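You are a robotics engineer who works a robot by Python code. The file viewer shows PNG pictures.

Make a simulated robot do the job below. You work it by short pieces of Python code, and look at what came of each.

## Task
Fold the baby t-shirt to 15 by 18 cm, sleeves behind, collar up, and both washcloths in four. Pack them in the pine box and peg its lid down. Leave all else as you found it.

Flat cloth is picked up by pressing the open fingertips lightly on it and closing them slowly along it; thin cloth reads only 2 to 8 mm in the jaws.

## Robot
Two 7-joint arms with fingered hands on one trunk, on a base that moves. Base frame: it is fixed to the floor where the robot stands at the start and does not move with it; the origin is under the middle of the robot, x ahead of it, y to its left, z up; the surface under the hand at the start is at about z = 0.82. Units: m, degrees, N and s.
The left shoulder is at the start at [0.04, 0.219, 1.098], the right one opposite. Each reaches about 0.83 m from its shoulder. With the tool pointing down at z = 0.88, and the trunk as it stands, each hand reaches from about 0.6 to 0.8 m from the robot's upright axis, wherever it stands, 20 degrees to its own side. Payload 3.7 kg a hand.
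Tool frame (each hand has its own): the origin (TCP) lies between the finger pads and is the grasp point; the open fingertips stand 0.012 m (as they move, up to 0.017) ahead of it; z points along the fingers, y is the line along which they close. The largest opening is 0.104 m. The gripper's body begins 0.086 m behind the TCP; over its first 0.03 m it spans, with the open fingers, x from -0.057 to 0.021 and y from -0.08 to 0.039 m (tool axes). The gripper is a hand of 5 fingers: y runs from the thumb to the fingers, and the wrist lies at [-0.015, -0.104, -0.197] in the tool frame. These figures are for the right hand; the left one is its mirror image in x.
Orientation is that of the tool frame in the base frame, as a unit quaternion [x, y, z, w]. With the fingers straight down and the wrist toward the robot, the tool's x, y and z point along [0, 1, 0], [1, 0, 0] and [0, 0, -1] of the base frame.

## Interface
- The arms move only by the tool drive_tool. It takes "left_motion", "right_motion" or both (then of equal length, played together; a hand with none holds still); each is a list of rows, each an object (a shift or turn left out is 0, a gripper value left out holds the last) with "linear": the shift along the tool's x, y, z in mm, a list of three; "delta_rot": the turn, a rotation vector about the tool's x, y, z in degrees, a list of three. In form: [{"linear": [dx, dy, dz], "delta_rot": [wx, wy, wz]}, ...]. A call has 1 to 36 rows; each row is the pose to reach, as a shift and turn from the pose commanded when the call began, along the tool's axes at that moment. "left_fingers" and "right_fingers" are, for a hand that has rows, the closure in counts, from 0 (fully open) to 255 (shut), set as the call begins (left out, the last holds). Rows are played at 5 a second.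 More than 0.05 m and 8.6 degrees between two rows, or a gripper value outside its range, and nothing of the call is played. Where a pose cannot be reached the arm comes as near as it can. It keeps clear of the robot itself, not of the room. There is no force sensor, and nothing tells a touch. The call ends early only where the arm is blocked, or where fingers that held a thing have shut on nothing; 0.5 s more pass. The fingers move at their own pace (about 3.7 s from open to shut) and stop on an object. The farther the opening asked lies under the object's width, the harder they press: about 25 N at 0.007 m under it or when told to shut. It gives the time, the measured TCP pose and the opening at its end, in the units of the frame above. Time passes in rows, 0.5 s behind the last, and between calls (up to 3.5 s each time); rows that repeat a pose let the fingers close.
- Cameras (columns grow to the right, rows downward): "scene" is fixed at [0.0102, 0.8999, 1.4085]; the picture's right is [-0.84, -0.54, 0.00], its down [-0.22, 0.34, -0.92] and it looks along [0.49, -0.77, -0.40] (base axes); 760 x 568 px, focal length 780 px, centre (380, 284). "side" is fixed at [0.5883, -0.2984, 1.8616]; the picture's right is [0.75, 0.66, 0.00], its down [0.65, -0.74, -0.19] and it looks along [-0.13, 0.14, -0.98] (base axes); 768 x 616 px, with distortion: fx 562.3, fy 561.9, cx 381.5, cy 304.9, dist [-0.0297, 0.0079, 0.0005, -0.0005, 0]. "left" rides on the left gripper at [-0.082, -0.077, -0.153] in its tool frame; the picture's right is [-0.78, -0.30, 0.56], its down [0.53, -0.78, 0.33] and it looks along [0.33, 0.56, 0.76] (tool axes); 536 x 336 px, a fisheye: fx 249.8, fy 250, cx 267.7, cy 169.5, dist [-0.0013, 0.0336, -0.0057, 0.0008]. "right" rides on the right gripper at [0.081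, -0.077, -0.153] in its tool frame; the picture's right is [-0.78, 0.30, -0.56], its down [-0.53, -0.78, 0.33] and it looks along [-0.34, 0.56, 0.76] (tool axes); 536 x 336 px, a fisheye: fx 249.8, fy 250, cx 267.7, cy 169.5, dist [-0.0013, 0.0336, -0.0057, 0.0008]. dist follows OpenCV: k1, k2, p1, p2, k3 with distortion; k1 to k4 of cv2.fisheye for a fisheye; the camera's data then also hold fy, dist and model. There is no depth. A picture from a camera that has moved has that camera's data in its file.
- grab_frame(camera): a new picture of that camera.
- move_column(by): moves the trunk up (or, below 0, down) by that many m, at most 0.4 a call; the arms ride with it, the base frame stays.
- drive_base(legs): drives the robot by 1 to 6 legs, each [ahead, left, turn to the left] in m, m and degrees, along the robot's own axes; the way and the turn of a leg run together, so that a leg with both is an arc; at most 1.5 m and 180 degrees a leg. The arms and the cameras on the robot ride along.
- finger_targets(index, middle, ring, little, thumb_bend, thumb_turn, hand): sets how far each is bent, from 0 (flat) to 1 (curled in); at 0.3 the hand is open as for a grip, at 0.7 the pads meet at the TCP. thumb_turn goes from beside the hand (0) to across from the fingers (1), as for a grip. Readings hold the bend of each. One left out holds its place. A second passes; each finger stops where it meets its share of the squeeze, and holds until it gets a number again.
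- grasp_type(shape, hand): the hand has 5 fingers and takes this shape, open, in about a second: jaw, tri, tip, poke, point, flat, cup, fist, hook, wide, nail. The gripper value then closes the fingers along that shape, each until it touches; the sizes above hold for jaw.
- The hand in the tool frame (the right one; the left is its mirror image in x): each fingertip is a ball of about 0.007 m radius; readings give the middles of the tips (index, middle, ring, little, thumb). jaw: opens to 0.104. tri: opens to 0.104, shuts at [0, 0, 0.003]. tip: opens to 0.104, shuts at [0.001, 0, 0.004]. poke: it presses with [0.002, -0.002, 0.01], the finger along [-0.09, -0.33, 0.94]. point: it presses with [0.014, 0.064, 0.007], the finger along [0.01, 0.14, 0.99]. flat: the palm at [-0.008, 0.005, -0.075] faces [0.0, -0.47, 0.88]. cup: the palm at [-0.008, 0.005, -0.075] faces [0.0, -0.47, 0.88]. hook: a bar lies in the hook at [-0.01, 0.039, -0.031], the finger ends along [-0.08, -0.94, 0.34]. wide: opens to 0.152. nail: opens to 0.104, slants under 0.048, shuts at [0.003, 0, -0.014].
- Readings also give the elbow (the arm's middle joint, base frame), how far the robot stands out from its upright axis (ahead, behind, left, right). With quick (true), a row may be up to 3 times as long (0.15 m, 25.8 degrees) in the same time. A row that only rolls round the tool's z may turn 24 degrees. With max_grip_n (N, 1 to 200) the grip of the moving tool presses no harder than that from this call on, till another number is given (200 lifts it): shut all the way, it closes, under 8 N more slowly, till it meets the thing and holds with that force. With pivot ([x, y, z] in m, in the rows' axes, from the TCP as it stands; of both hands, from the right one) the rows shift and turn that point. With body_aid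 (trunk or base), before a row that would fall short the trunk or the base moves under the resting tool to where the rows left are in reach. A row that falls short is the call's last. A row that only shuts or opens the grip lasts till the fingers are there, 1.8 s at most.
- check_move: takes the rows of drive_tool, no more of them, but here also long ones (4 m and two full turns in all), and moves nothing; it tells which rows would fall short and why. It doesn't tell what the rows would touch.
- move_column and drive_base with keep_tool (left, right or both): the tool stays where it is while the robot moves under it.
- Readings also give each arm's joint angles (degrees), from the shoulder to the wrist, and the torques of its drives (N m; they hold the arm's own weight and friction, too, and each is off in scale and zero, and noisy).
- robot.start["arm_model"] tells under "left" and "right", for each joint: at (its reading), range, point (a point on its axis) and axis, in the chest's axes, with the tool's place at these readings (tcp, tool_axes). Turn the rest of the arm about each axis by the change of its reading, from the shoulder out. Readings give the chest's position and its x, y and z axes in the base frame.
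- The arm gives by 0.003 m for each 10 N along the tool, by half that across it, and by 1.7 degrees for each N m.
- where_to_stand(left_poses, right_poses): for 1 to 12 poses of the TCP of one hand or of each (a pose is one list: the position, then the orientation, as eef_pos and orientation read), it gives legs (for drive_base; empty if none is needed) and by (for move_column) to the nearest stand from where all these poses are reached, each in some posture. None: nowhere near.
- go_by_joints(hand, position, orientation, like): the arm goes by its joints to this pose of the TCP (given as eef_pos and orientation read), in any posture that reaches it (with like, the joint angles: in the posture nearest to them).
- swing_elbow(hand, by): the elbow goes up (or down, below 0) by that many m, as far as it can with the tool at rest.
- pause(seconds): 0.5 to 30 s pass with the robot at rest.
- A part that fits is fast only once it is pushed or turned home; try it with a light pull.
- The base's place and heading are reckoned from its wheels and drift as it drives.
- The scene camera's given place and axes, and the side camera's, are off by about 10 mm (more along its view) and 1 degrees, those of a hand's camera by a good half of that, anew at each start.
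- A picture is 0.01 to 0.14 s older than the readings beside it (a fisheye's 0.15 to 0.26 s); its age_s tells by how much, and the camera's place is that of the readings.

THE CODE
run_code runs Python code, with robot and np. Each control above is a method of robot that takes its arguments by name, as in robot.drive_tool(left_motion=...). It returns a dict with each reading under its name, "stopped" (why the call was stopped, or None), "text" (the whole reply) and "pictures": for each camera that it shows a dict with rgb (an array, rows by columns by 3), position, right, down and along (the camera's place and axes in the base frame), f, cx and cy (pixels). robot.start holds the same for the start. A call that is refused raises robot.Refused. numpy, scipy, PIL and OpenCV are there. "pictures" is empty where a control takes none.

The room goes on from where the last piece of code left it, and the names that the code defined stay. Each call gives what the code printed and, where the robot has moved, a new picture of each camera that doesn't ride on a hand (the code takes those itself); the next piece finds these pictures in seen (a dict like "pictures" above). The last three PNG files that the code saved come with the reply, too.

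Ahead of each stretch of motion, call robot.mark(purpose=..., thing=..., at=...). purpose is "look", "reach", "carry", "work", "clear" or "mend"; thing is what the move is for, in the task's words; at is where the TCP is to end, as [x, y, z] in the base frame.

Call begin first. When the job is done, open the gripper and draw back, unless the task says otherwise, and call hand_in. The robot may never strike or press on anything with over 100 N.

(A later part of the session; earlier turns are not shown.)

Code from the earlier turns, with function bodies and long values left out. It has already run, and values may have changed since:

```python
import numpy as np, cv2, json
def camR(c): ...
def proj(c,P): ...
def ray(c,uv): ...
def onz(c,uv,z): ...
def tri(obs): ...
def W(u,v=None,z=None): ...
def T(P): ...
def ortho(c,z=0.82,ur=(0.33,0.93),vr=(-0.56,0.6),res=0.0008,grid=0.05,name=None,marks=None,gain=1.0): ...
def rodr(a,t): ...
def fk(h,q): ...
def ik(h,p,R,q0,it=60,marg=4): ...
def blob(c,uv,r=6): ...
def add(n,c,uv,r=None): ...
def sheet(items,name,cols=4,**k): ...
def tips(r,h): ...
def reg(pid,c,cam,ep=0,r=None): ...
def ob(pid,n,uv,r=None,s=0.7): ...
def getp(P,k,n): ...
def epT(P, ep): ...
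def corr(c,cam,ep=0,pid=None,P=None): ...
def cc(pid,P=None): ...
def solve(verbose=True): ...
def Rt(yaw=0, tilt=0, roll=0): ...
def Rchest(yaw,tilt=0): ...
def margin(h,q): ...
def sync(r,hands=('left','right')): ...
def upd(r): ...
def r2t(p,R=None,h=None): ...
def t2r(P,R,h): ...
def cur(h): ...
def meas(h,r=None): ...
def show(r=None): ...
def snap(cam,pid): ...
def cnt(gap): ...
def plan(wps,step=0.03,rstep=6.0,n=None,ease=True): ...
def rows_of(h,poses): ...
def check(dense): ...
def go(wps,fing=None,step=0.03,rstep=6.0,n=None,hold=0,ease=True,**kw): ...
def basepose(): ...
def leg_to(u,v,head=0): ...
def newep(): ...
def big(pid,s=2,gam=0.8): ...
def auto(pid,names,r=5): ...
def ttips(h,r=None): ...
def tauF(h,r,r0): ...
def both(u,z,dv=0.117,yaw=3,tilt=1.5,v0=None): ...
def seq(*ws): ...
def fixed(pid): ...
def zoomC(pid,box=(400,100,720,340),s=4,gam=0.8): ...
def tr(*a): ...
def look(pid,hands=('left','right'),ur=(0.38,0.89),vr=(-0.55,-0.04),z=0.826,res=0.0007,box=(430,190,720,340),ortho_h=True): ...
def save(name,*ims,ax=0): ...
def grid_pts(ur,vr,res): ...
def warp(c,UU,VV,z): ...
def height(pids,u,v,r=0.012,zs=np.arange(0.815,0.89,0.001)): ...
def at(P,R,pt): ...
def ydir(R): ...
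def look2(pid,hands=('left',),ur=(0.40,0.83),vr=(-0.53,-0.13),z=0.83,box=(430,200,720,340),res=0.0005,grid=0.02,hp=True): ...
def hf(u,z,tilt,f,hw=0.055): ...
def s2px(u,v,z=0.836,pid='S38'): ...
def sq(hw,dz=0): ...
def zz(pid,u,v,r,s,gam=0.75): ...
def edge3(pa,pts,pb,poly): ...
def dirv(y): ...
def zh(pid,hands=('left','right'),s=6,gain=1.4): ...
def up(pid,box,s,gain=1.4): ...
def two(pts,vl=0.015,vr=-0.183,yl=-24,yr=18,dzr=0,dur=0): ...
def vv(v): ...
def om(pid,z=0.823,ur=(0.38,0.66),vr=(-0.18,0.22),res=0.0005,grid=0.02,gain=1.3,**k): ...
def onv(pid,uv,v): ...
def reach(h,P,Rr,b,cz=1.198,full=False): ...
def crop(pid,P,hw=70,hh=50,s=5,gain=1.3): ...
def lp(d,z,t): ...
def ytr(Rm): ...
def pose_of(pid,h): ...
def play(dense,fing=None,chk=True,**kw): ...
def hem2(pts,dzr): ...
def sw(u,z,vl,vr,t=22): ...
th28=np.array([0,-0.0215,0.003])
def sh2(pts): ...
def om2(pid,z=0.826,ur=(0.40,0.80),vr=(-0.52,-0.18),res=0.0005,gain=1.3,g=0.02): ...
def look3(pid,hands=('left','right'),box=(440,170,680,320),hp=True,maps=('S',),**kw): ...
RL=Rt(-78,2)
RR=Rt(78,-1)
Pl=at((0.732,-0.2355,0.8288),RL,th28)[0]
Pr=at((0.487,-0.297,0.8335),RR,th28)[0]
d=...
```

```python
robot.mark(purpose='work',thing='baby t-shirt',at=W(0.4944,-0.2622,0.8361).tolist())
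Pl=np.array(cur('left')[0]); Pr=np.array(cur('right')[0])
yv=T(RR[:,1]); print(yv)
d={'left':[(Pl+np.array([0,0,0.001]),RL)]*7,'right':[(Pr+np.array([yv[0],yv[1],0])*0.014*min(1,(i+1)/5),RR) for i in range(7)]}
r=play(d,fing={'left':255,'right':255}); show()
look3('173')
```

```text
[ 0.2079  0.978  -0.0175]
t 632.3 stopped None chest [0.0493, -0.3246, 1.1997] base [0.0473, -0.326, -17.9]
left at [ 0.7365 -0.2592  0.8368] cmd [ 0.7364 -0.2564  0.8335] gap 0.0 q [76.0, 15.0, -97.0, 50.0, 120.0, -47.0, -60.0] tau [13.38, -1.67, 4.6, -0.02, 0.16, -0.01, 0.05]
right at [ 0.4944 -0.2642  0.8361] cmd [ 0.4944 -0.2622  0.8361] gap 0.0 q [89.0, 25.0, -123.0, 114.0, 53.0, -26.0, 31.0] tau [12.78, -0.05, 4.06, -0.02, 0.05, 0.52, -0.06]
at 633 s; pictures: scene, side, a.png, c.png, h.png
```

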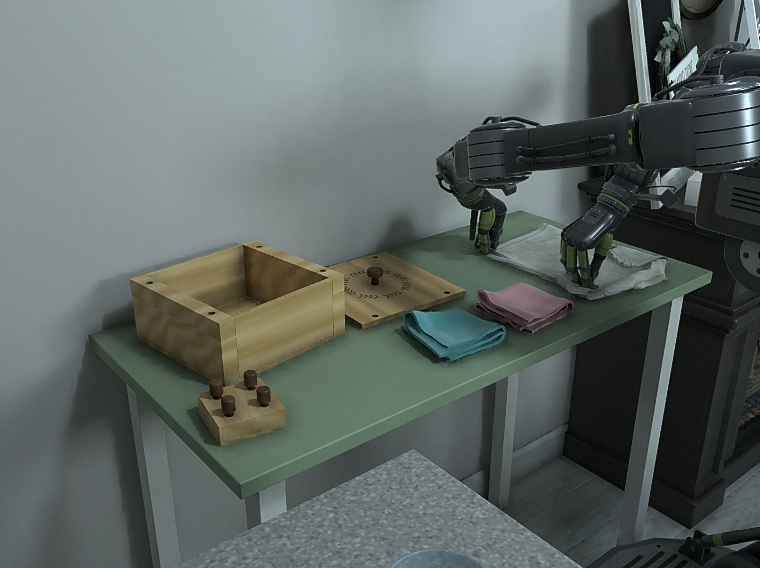

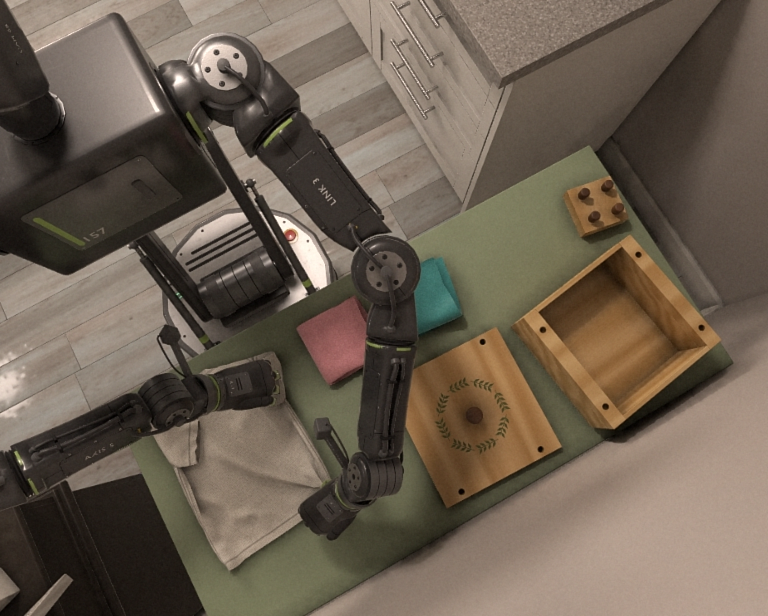

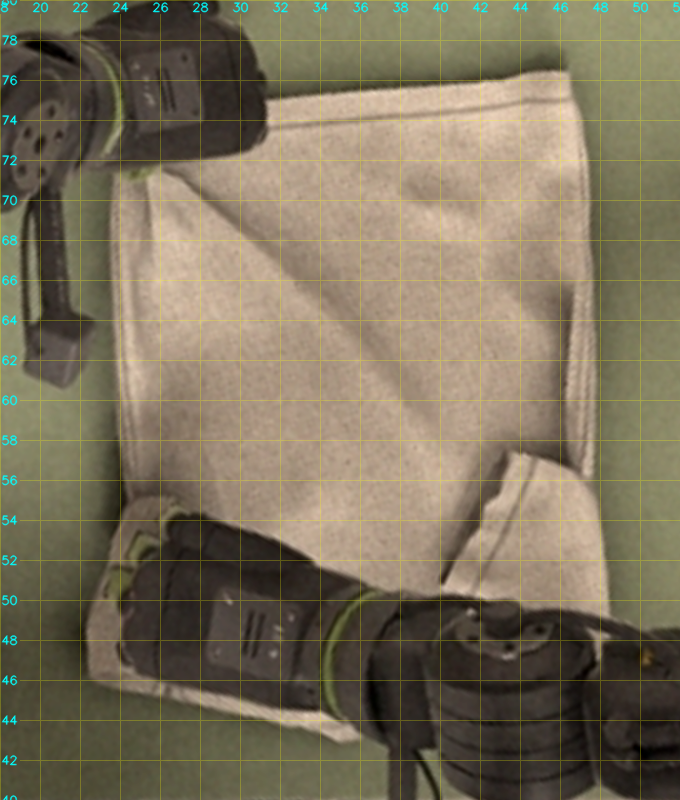

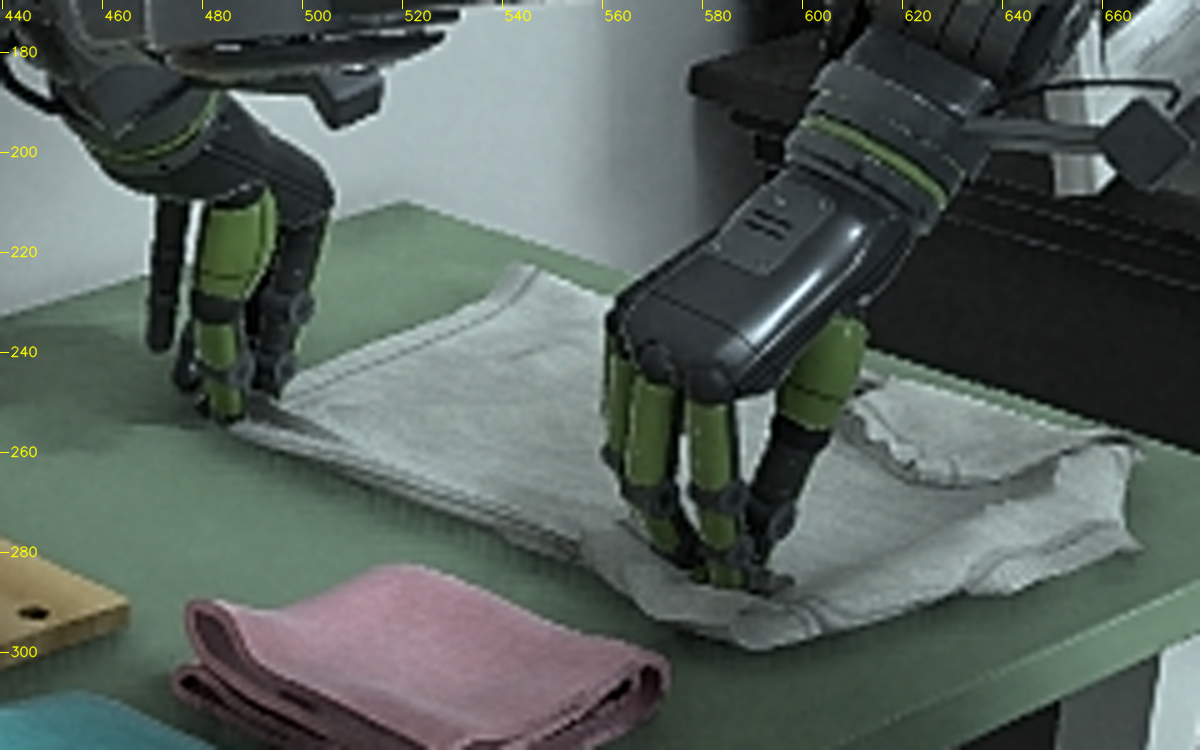

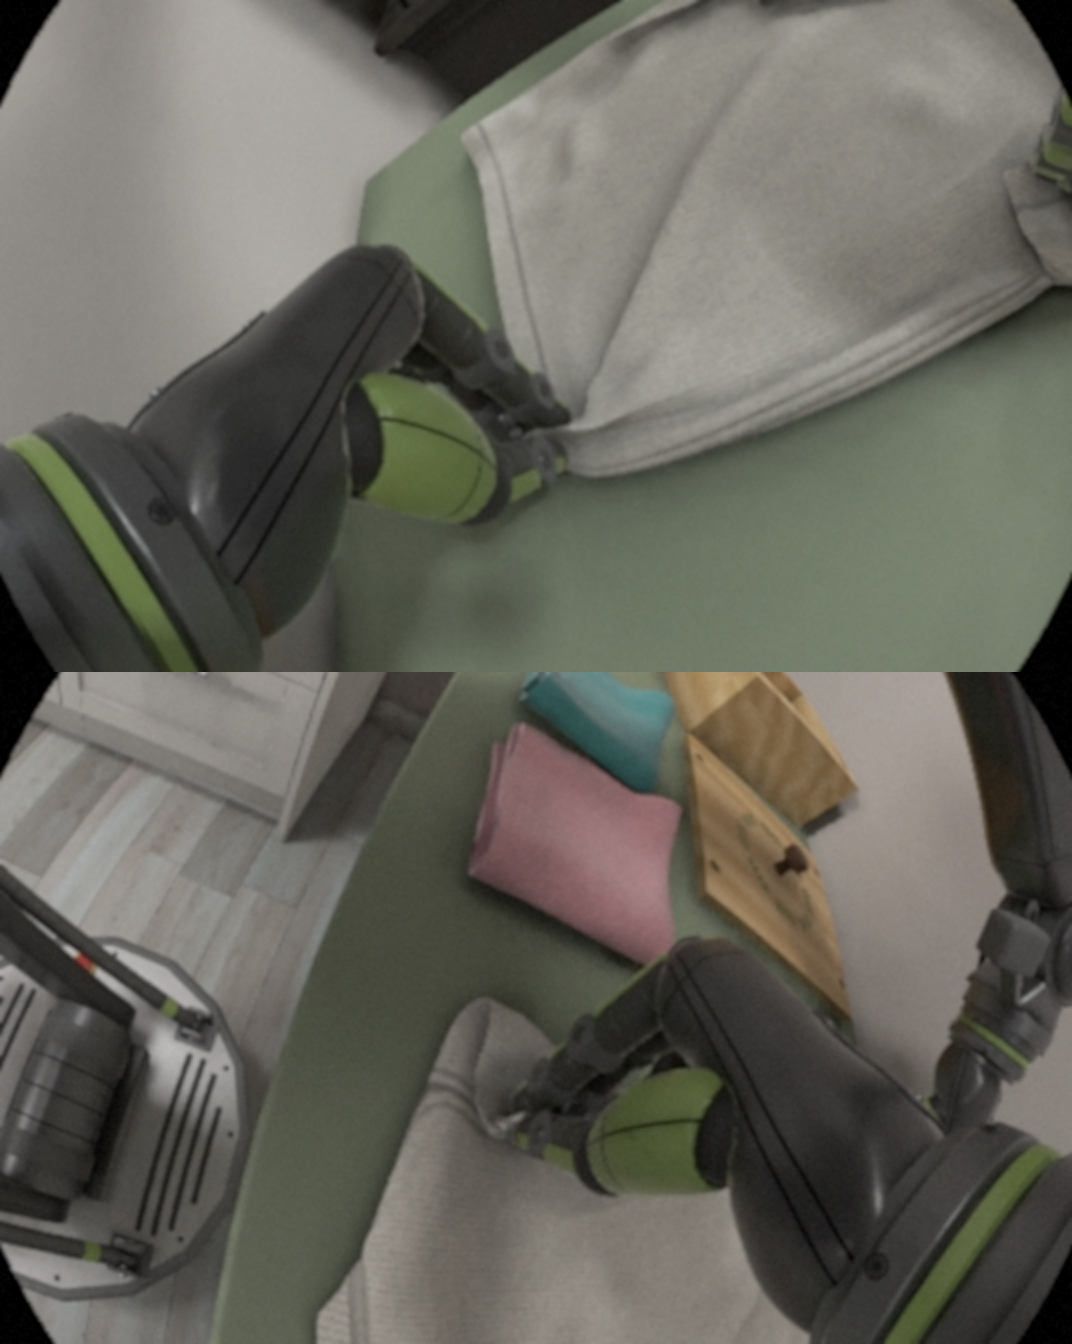

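```python
robot.mark(purpose='work',thing='baby t-shirt',at=W(0.515,-0.398,0.85).tolist())
wl=[((0.7365,-0.258,0.846),Rt(-78,1)),((0.7365,-0.266,0.856),Rt(-78,-2))]
wr=[((0.496,-0.272,0.858),Rt(78,-1)),((0.502,-0.305,0.888),Rt(78,0))]
r=go({'left':wl,'right':wr},step=0.014); show()
look3('174')
```

```text
t 635.3 stopped None chest [0.0501, -0.3256, 1.1977] base [0.0473, -0.326, -17.9]
left at [ 0.7361 -0.2688  0.8566] cmd [ 0.7365 -0.266   0.856 ] gap 0.0 q [81.0, 13.0, -102.0, 51.0, 121.0, -48.0, -54.0] tau [16.98, -1.41, 6.32, -0.63, 0.37, 0.37, 0.17]
right at [ 0.5025 -0.3068  0.888 ] cmd [ 0.502 -0.305  0.888] gap 0.0 q [102.0, 33.0, -128.0, 121.0, 66.0, -22.0, 22.0] tau [13.04, -1.06, 4.66, -0.24, 0.08, 0.55, 0.04]
at 636 s; pictures: scene, side, a.png, c.png, h.png
```

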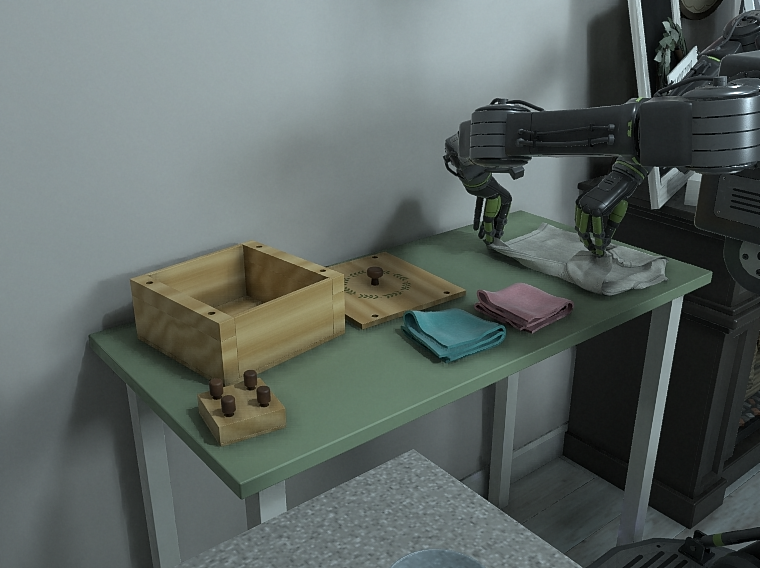

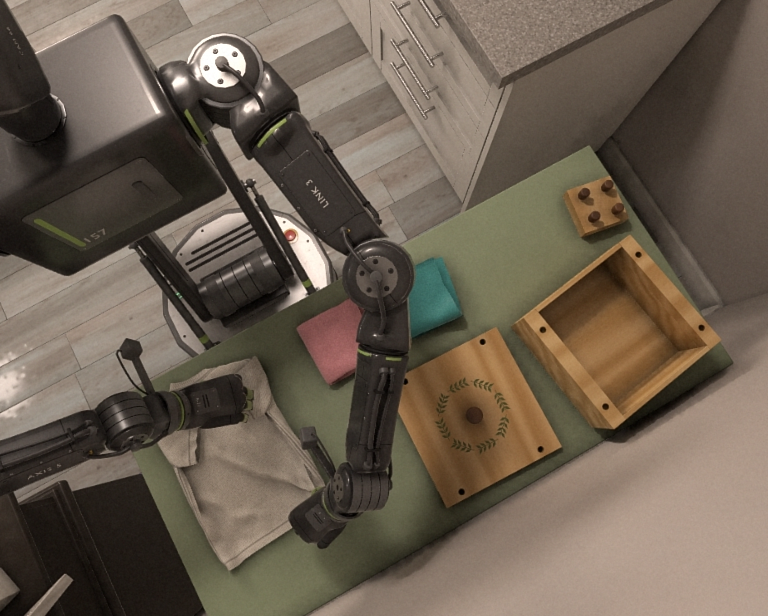

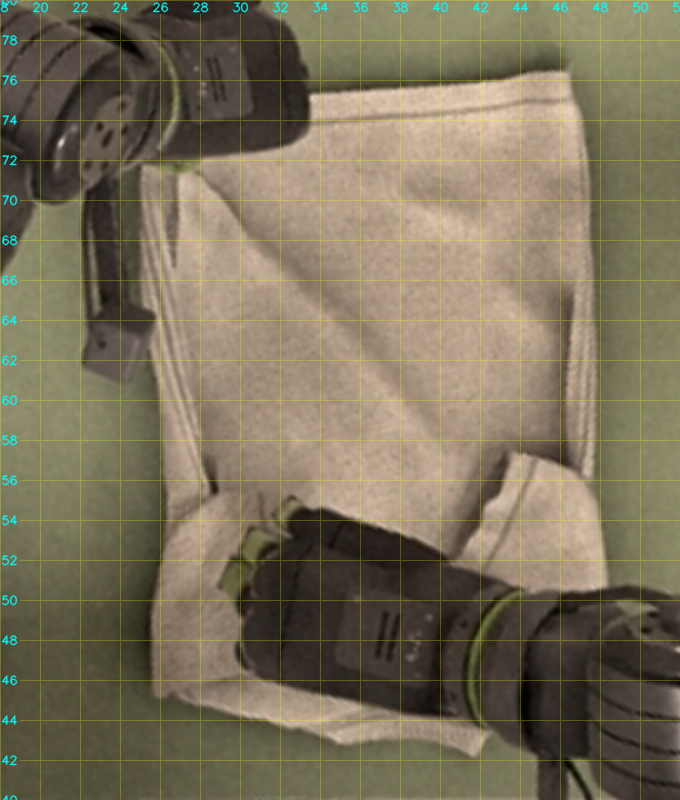

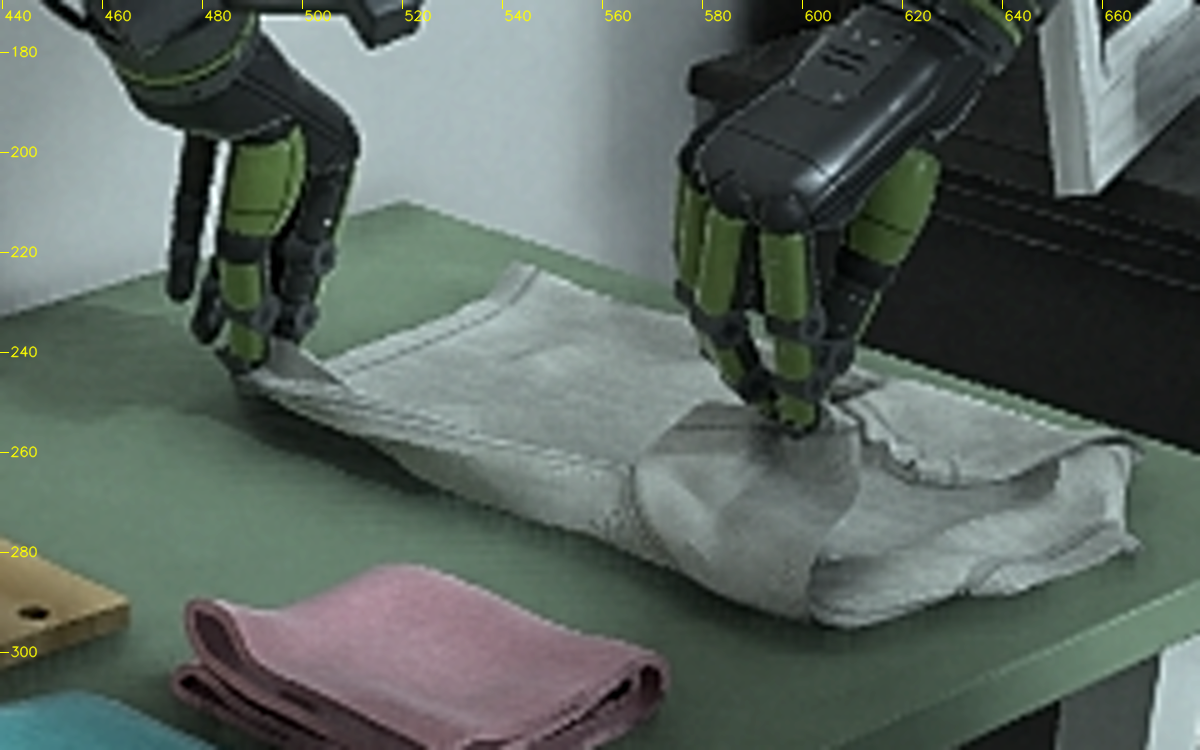

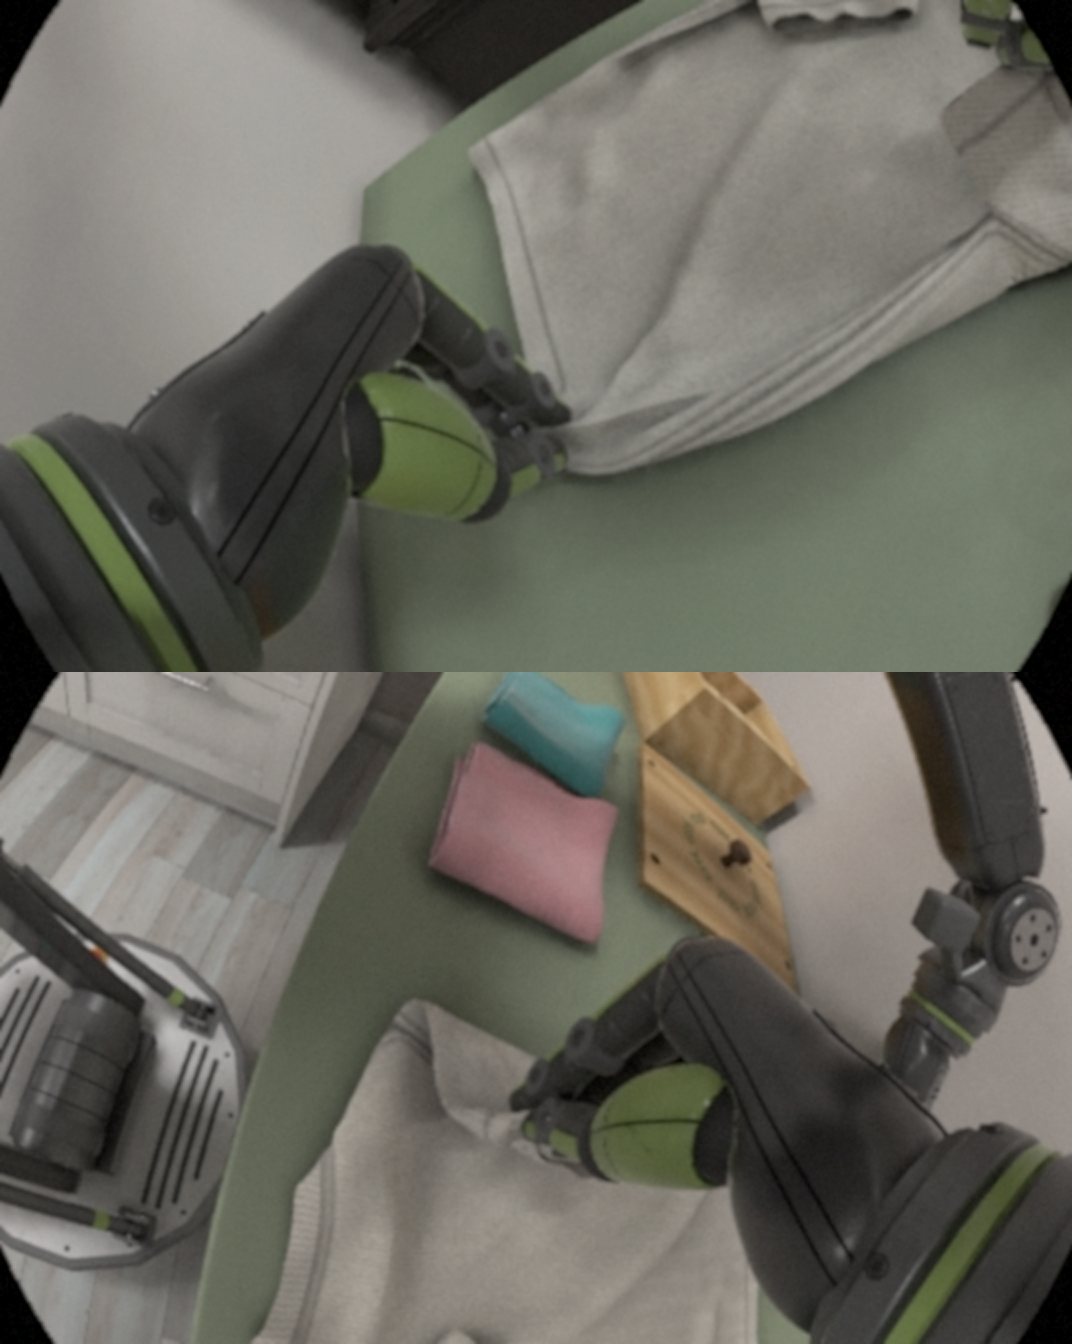

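```python
wl=[((0.7365,-0.283,0.856),Rt(-78,-6)),((0.737,-0.299,0.849),Rt(-78,-10))]
wr=[((0.508,-0.350,0.886),Rt(78,0)),((0.514,-0.392,0.864),Rt(78,0))]
r=go({'left':wl,'right':wr},step=0.016); show()
look3('175')
```

```text
t 641.7 stopped None chest [0.0494, -0.3264, 1.1981] base [0.0473, -0.326, -17.9]
left at [ 0.7374 -0.3013  0.849 ] cmd [ 0.737 -0.299  0.849] gap 0.0 q [82.0, 1.0, -106.0, 39.0, 118.0, -54.0, -50.0] tau [16.72, -1.55, 5.54, -1.17, 0.35, 0.3, 0.11]
right at [ 0.5139 -0.3943  0.8635] cmd [ 0.514 -0.392  0.864] gap 0.0 q [94.0, 51.0, -124.0, 119.0, 86.0, -25.0, -14.0] tau [12.06, -0.56, 4.36, 0.39, 0.37, 0.57, 0.04]
at 642 s; pictures: scene, side, a.png, c.png, h.png
```

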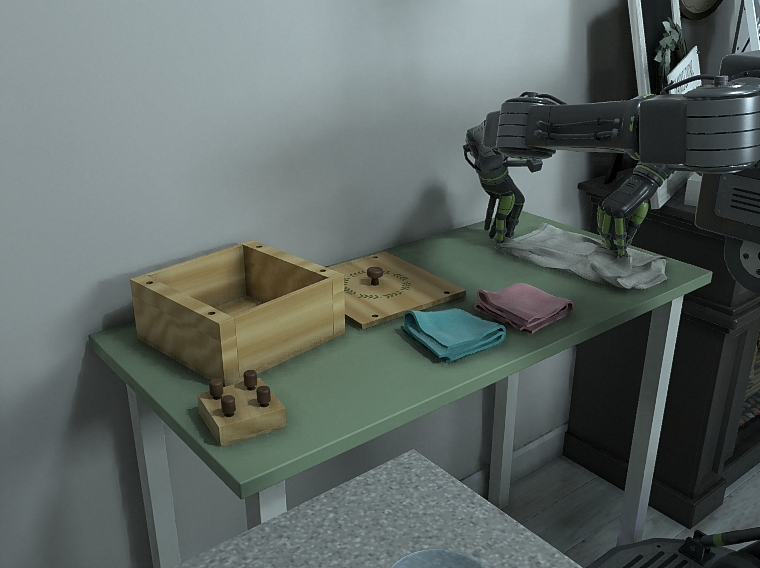

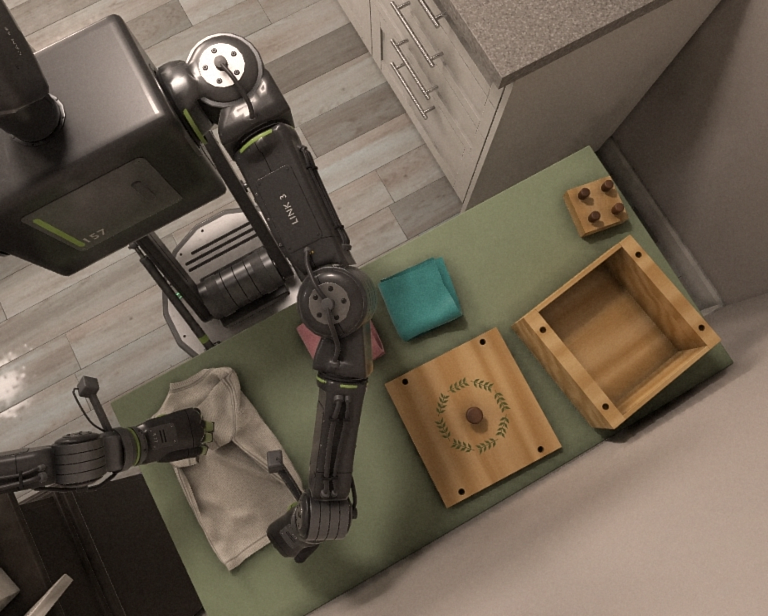

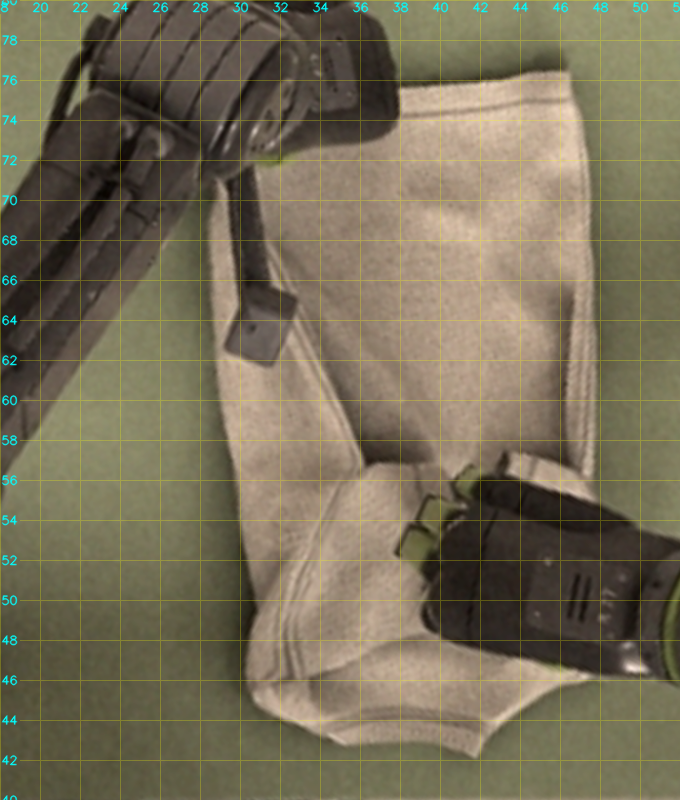

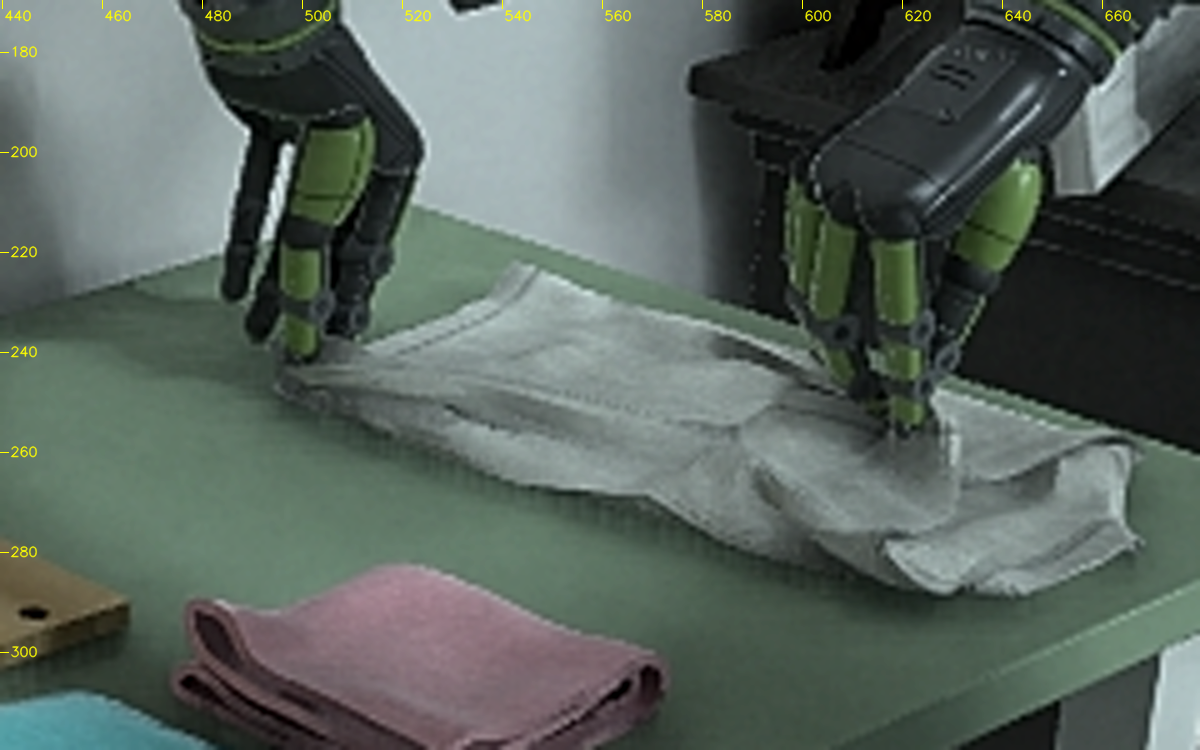

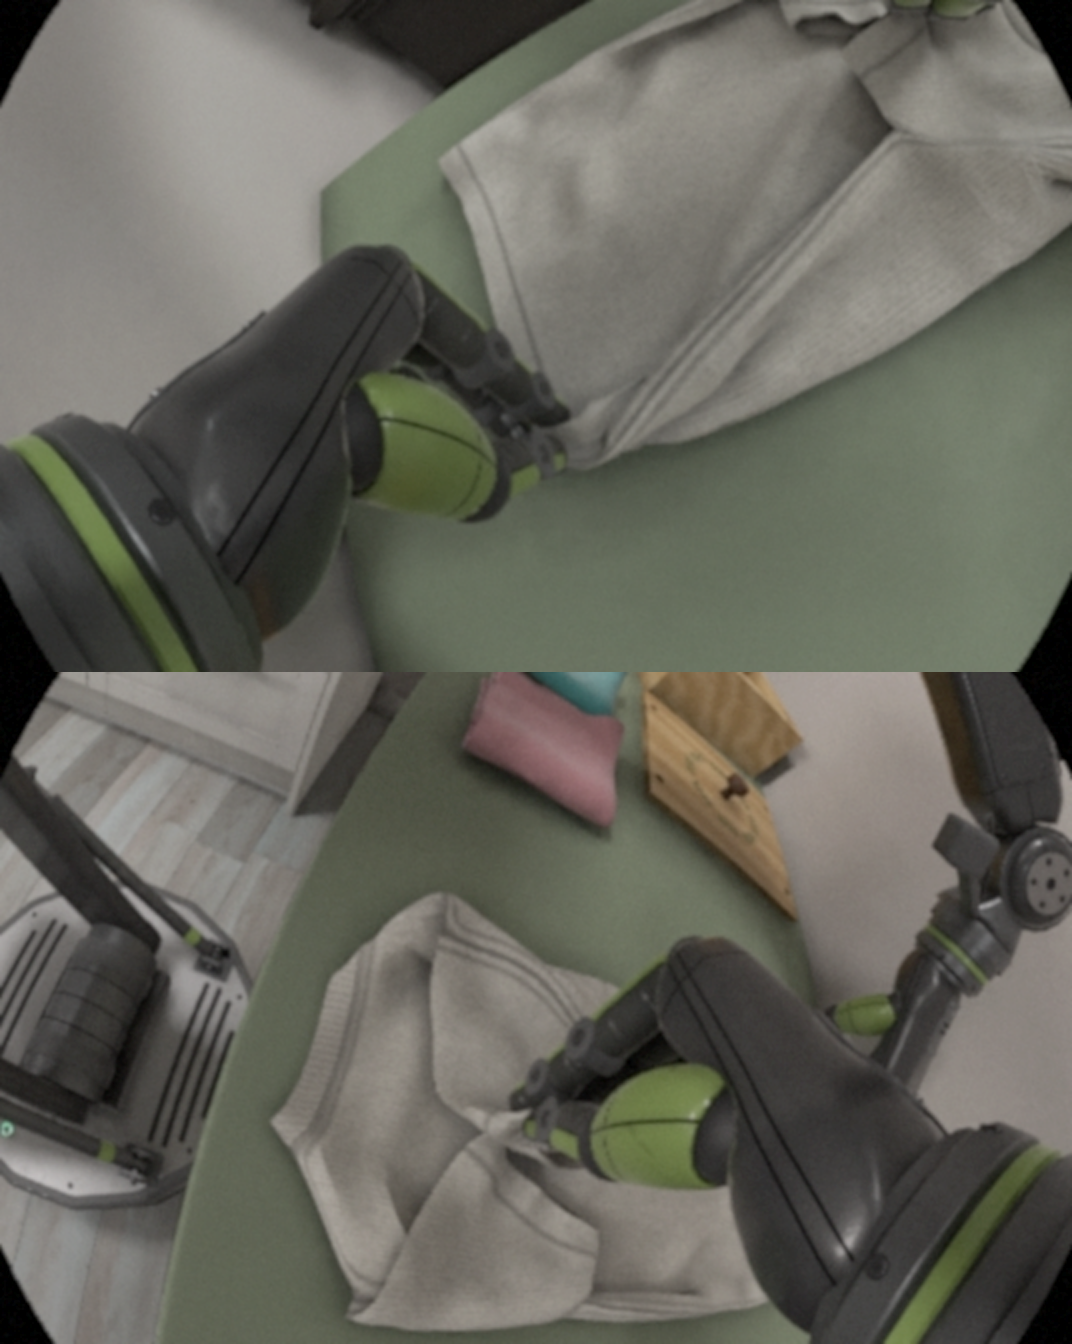

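```python
save('a.png',up('L175',(230,150,390,280),6,1.3),up('C175',(480,215,560,275),12,1.3))
print(ttips('left'))
```

```text
[[ 0.7306 -0.3061  0.8428]
 [ 0.7484 -0.3015  0.8443]
 [ 0.764  -0.2962  0.8486]
 [ 0.7811 -0.2963  0.8605]
 [ 0.7362 -0.2936  0.8474]]
at 642 s; pictures: a.png
```

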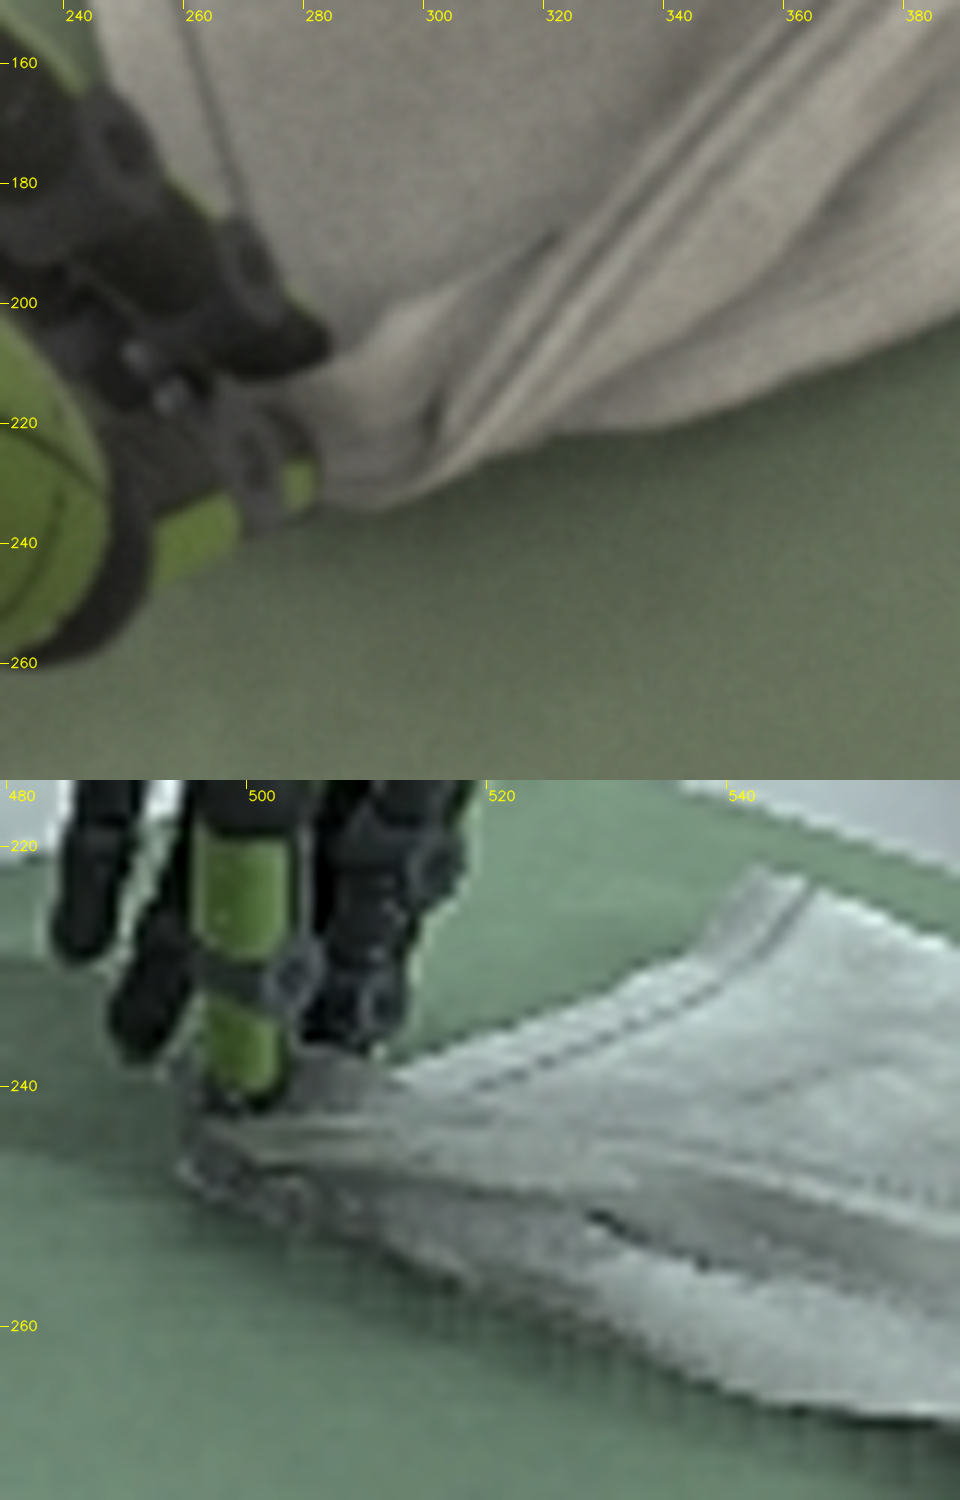

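```python
robot.mark(purpose='clear',thing='baby t-shirt',at=W(0.737,-0.335,0.885).tolist())
d=plan({'left':[((0.737,-0.304,0.847),Rt(-78,-17))],'right':[((0.514,-0.392,0.853),Rt(78,0))]},n=4,ease=False)
for h in d: d[h]+=[d[h][-1]]*6
print(check(d))
r=play(d,fing={'left':cnt(0.022),'right':cnt(0.028)}); show()
look3('176')
```

```text
every row is in reach
left fingertips at the last pose, as now bent (base frame): [[0.591, -0.533, 0.843], [0.608, -0.534, 0.844], [0.625, -0.535, 0.849], [0.64, -0.542, 0.86], [0.599, -0.523, 0.848]]
right fingertips at the last pose, as now bent (base frame): [[0.356, -0.537, 0.846], [0.371, -0.55, 0.847], [0.383, -0.558, 0.85], [0.397, -0.564, 0.863], [0.361, -0.545, 0.848]]
t 644.2 stopped None chest [0.0493, -0.3266, 1.1978] base [0.0473, -0.326, -17.9]
left at [ 0.7375 -0.3061  0.8469] cmd [ 0.737 -0.304  0.847] gap 0.0219 q [80.0, -6.0, -104.0, 28.0, 113.0, -61.0, -49.0] tau [17.31, -2.48, 4.13, -0.9, 0.28, 0.29, 0.14]
right at [ 0.5133 -0.394   0.8527] cmd [ 0.514 -0.392  0.853] gap 0.0283 q [93.0, 50.0, -125.0, 118.0, 84.0, -24.0, -13.0] tau [11.96, -0.59, 4.29, 0.4, 0.34, 0.66, -0.08]
at 644 s; pictures: scene, side, a.png, c.png, h.png
```

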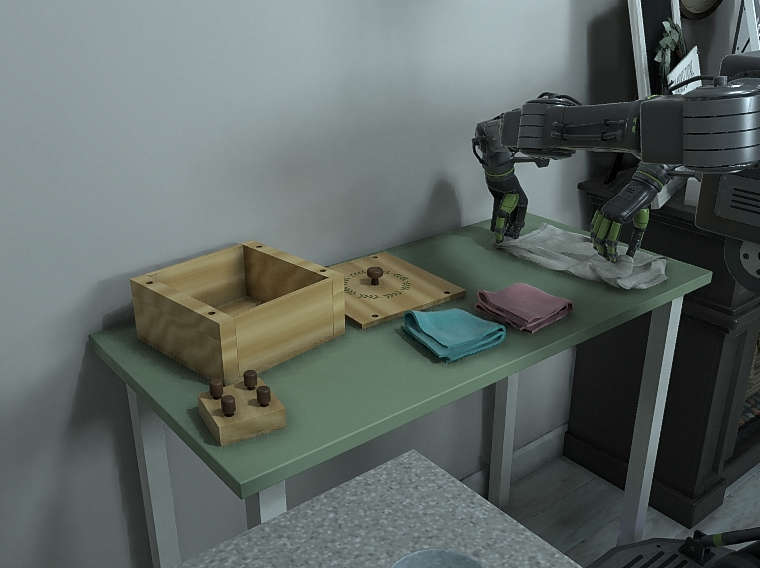

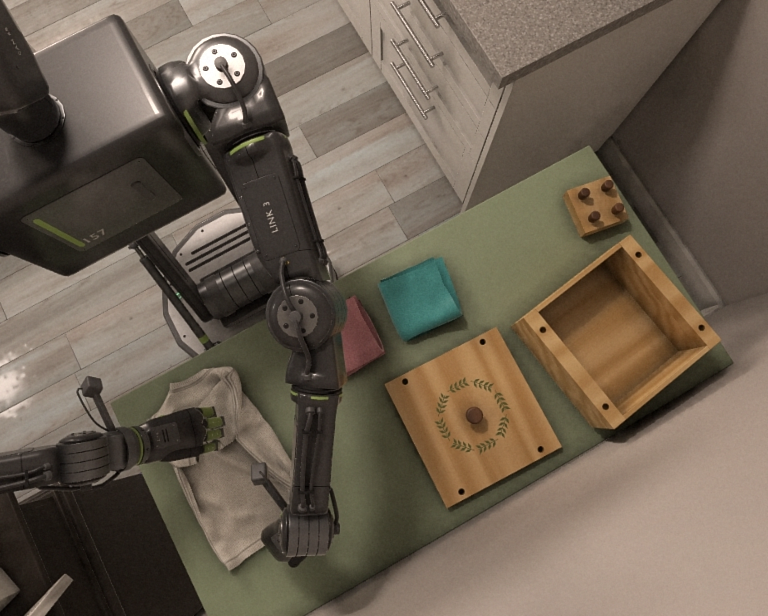

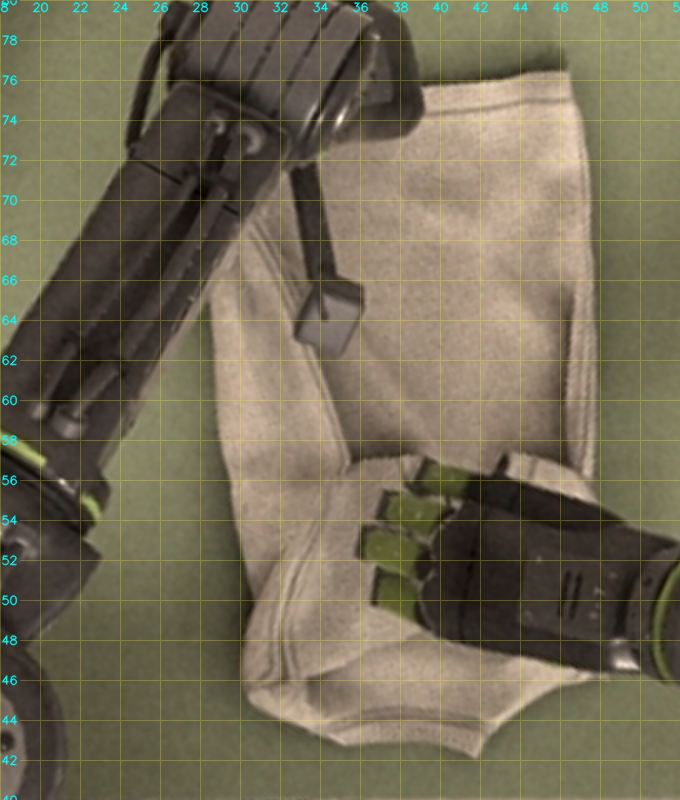

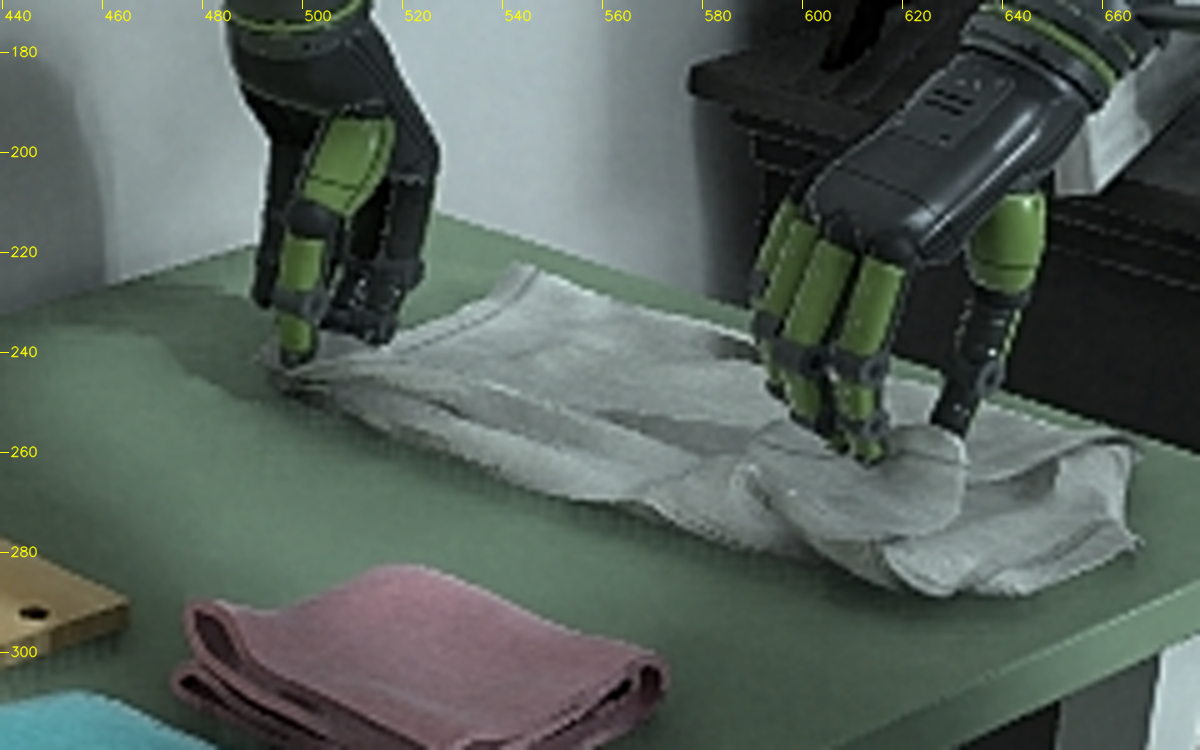

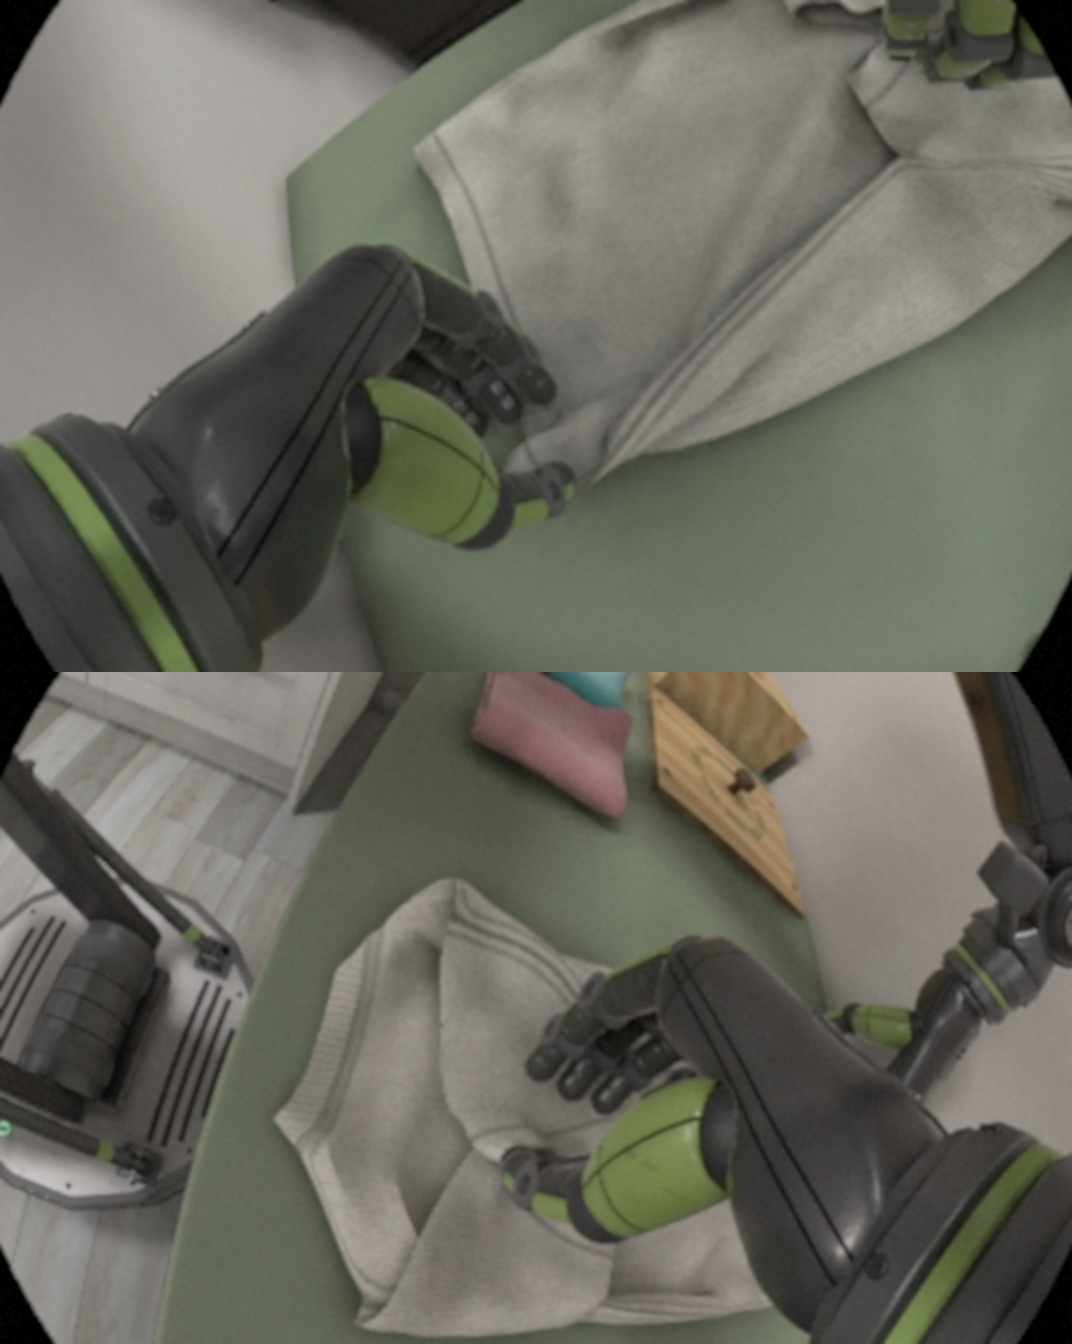

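```python
save('a.png',up('L176',(230,160,370,280),7,1.4),up('C176',(480,220,550,265),14,1.3))
print(ttips('left'))
```

```text
[[ 0.7349 -0.3226  0.8374]
 [ 0.7517 -0.3199  0.8379]
 [ 0.7688 -0.3185  0.8412]
 [ 0.7849 -0.3192  0.8524]
 [ 0.7331 -0.2875  0.8498]]
at 644 s; pictures: a.png
```

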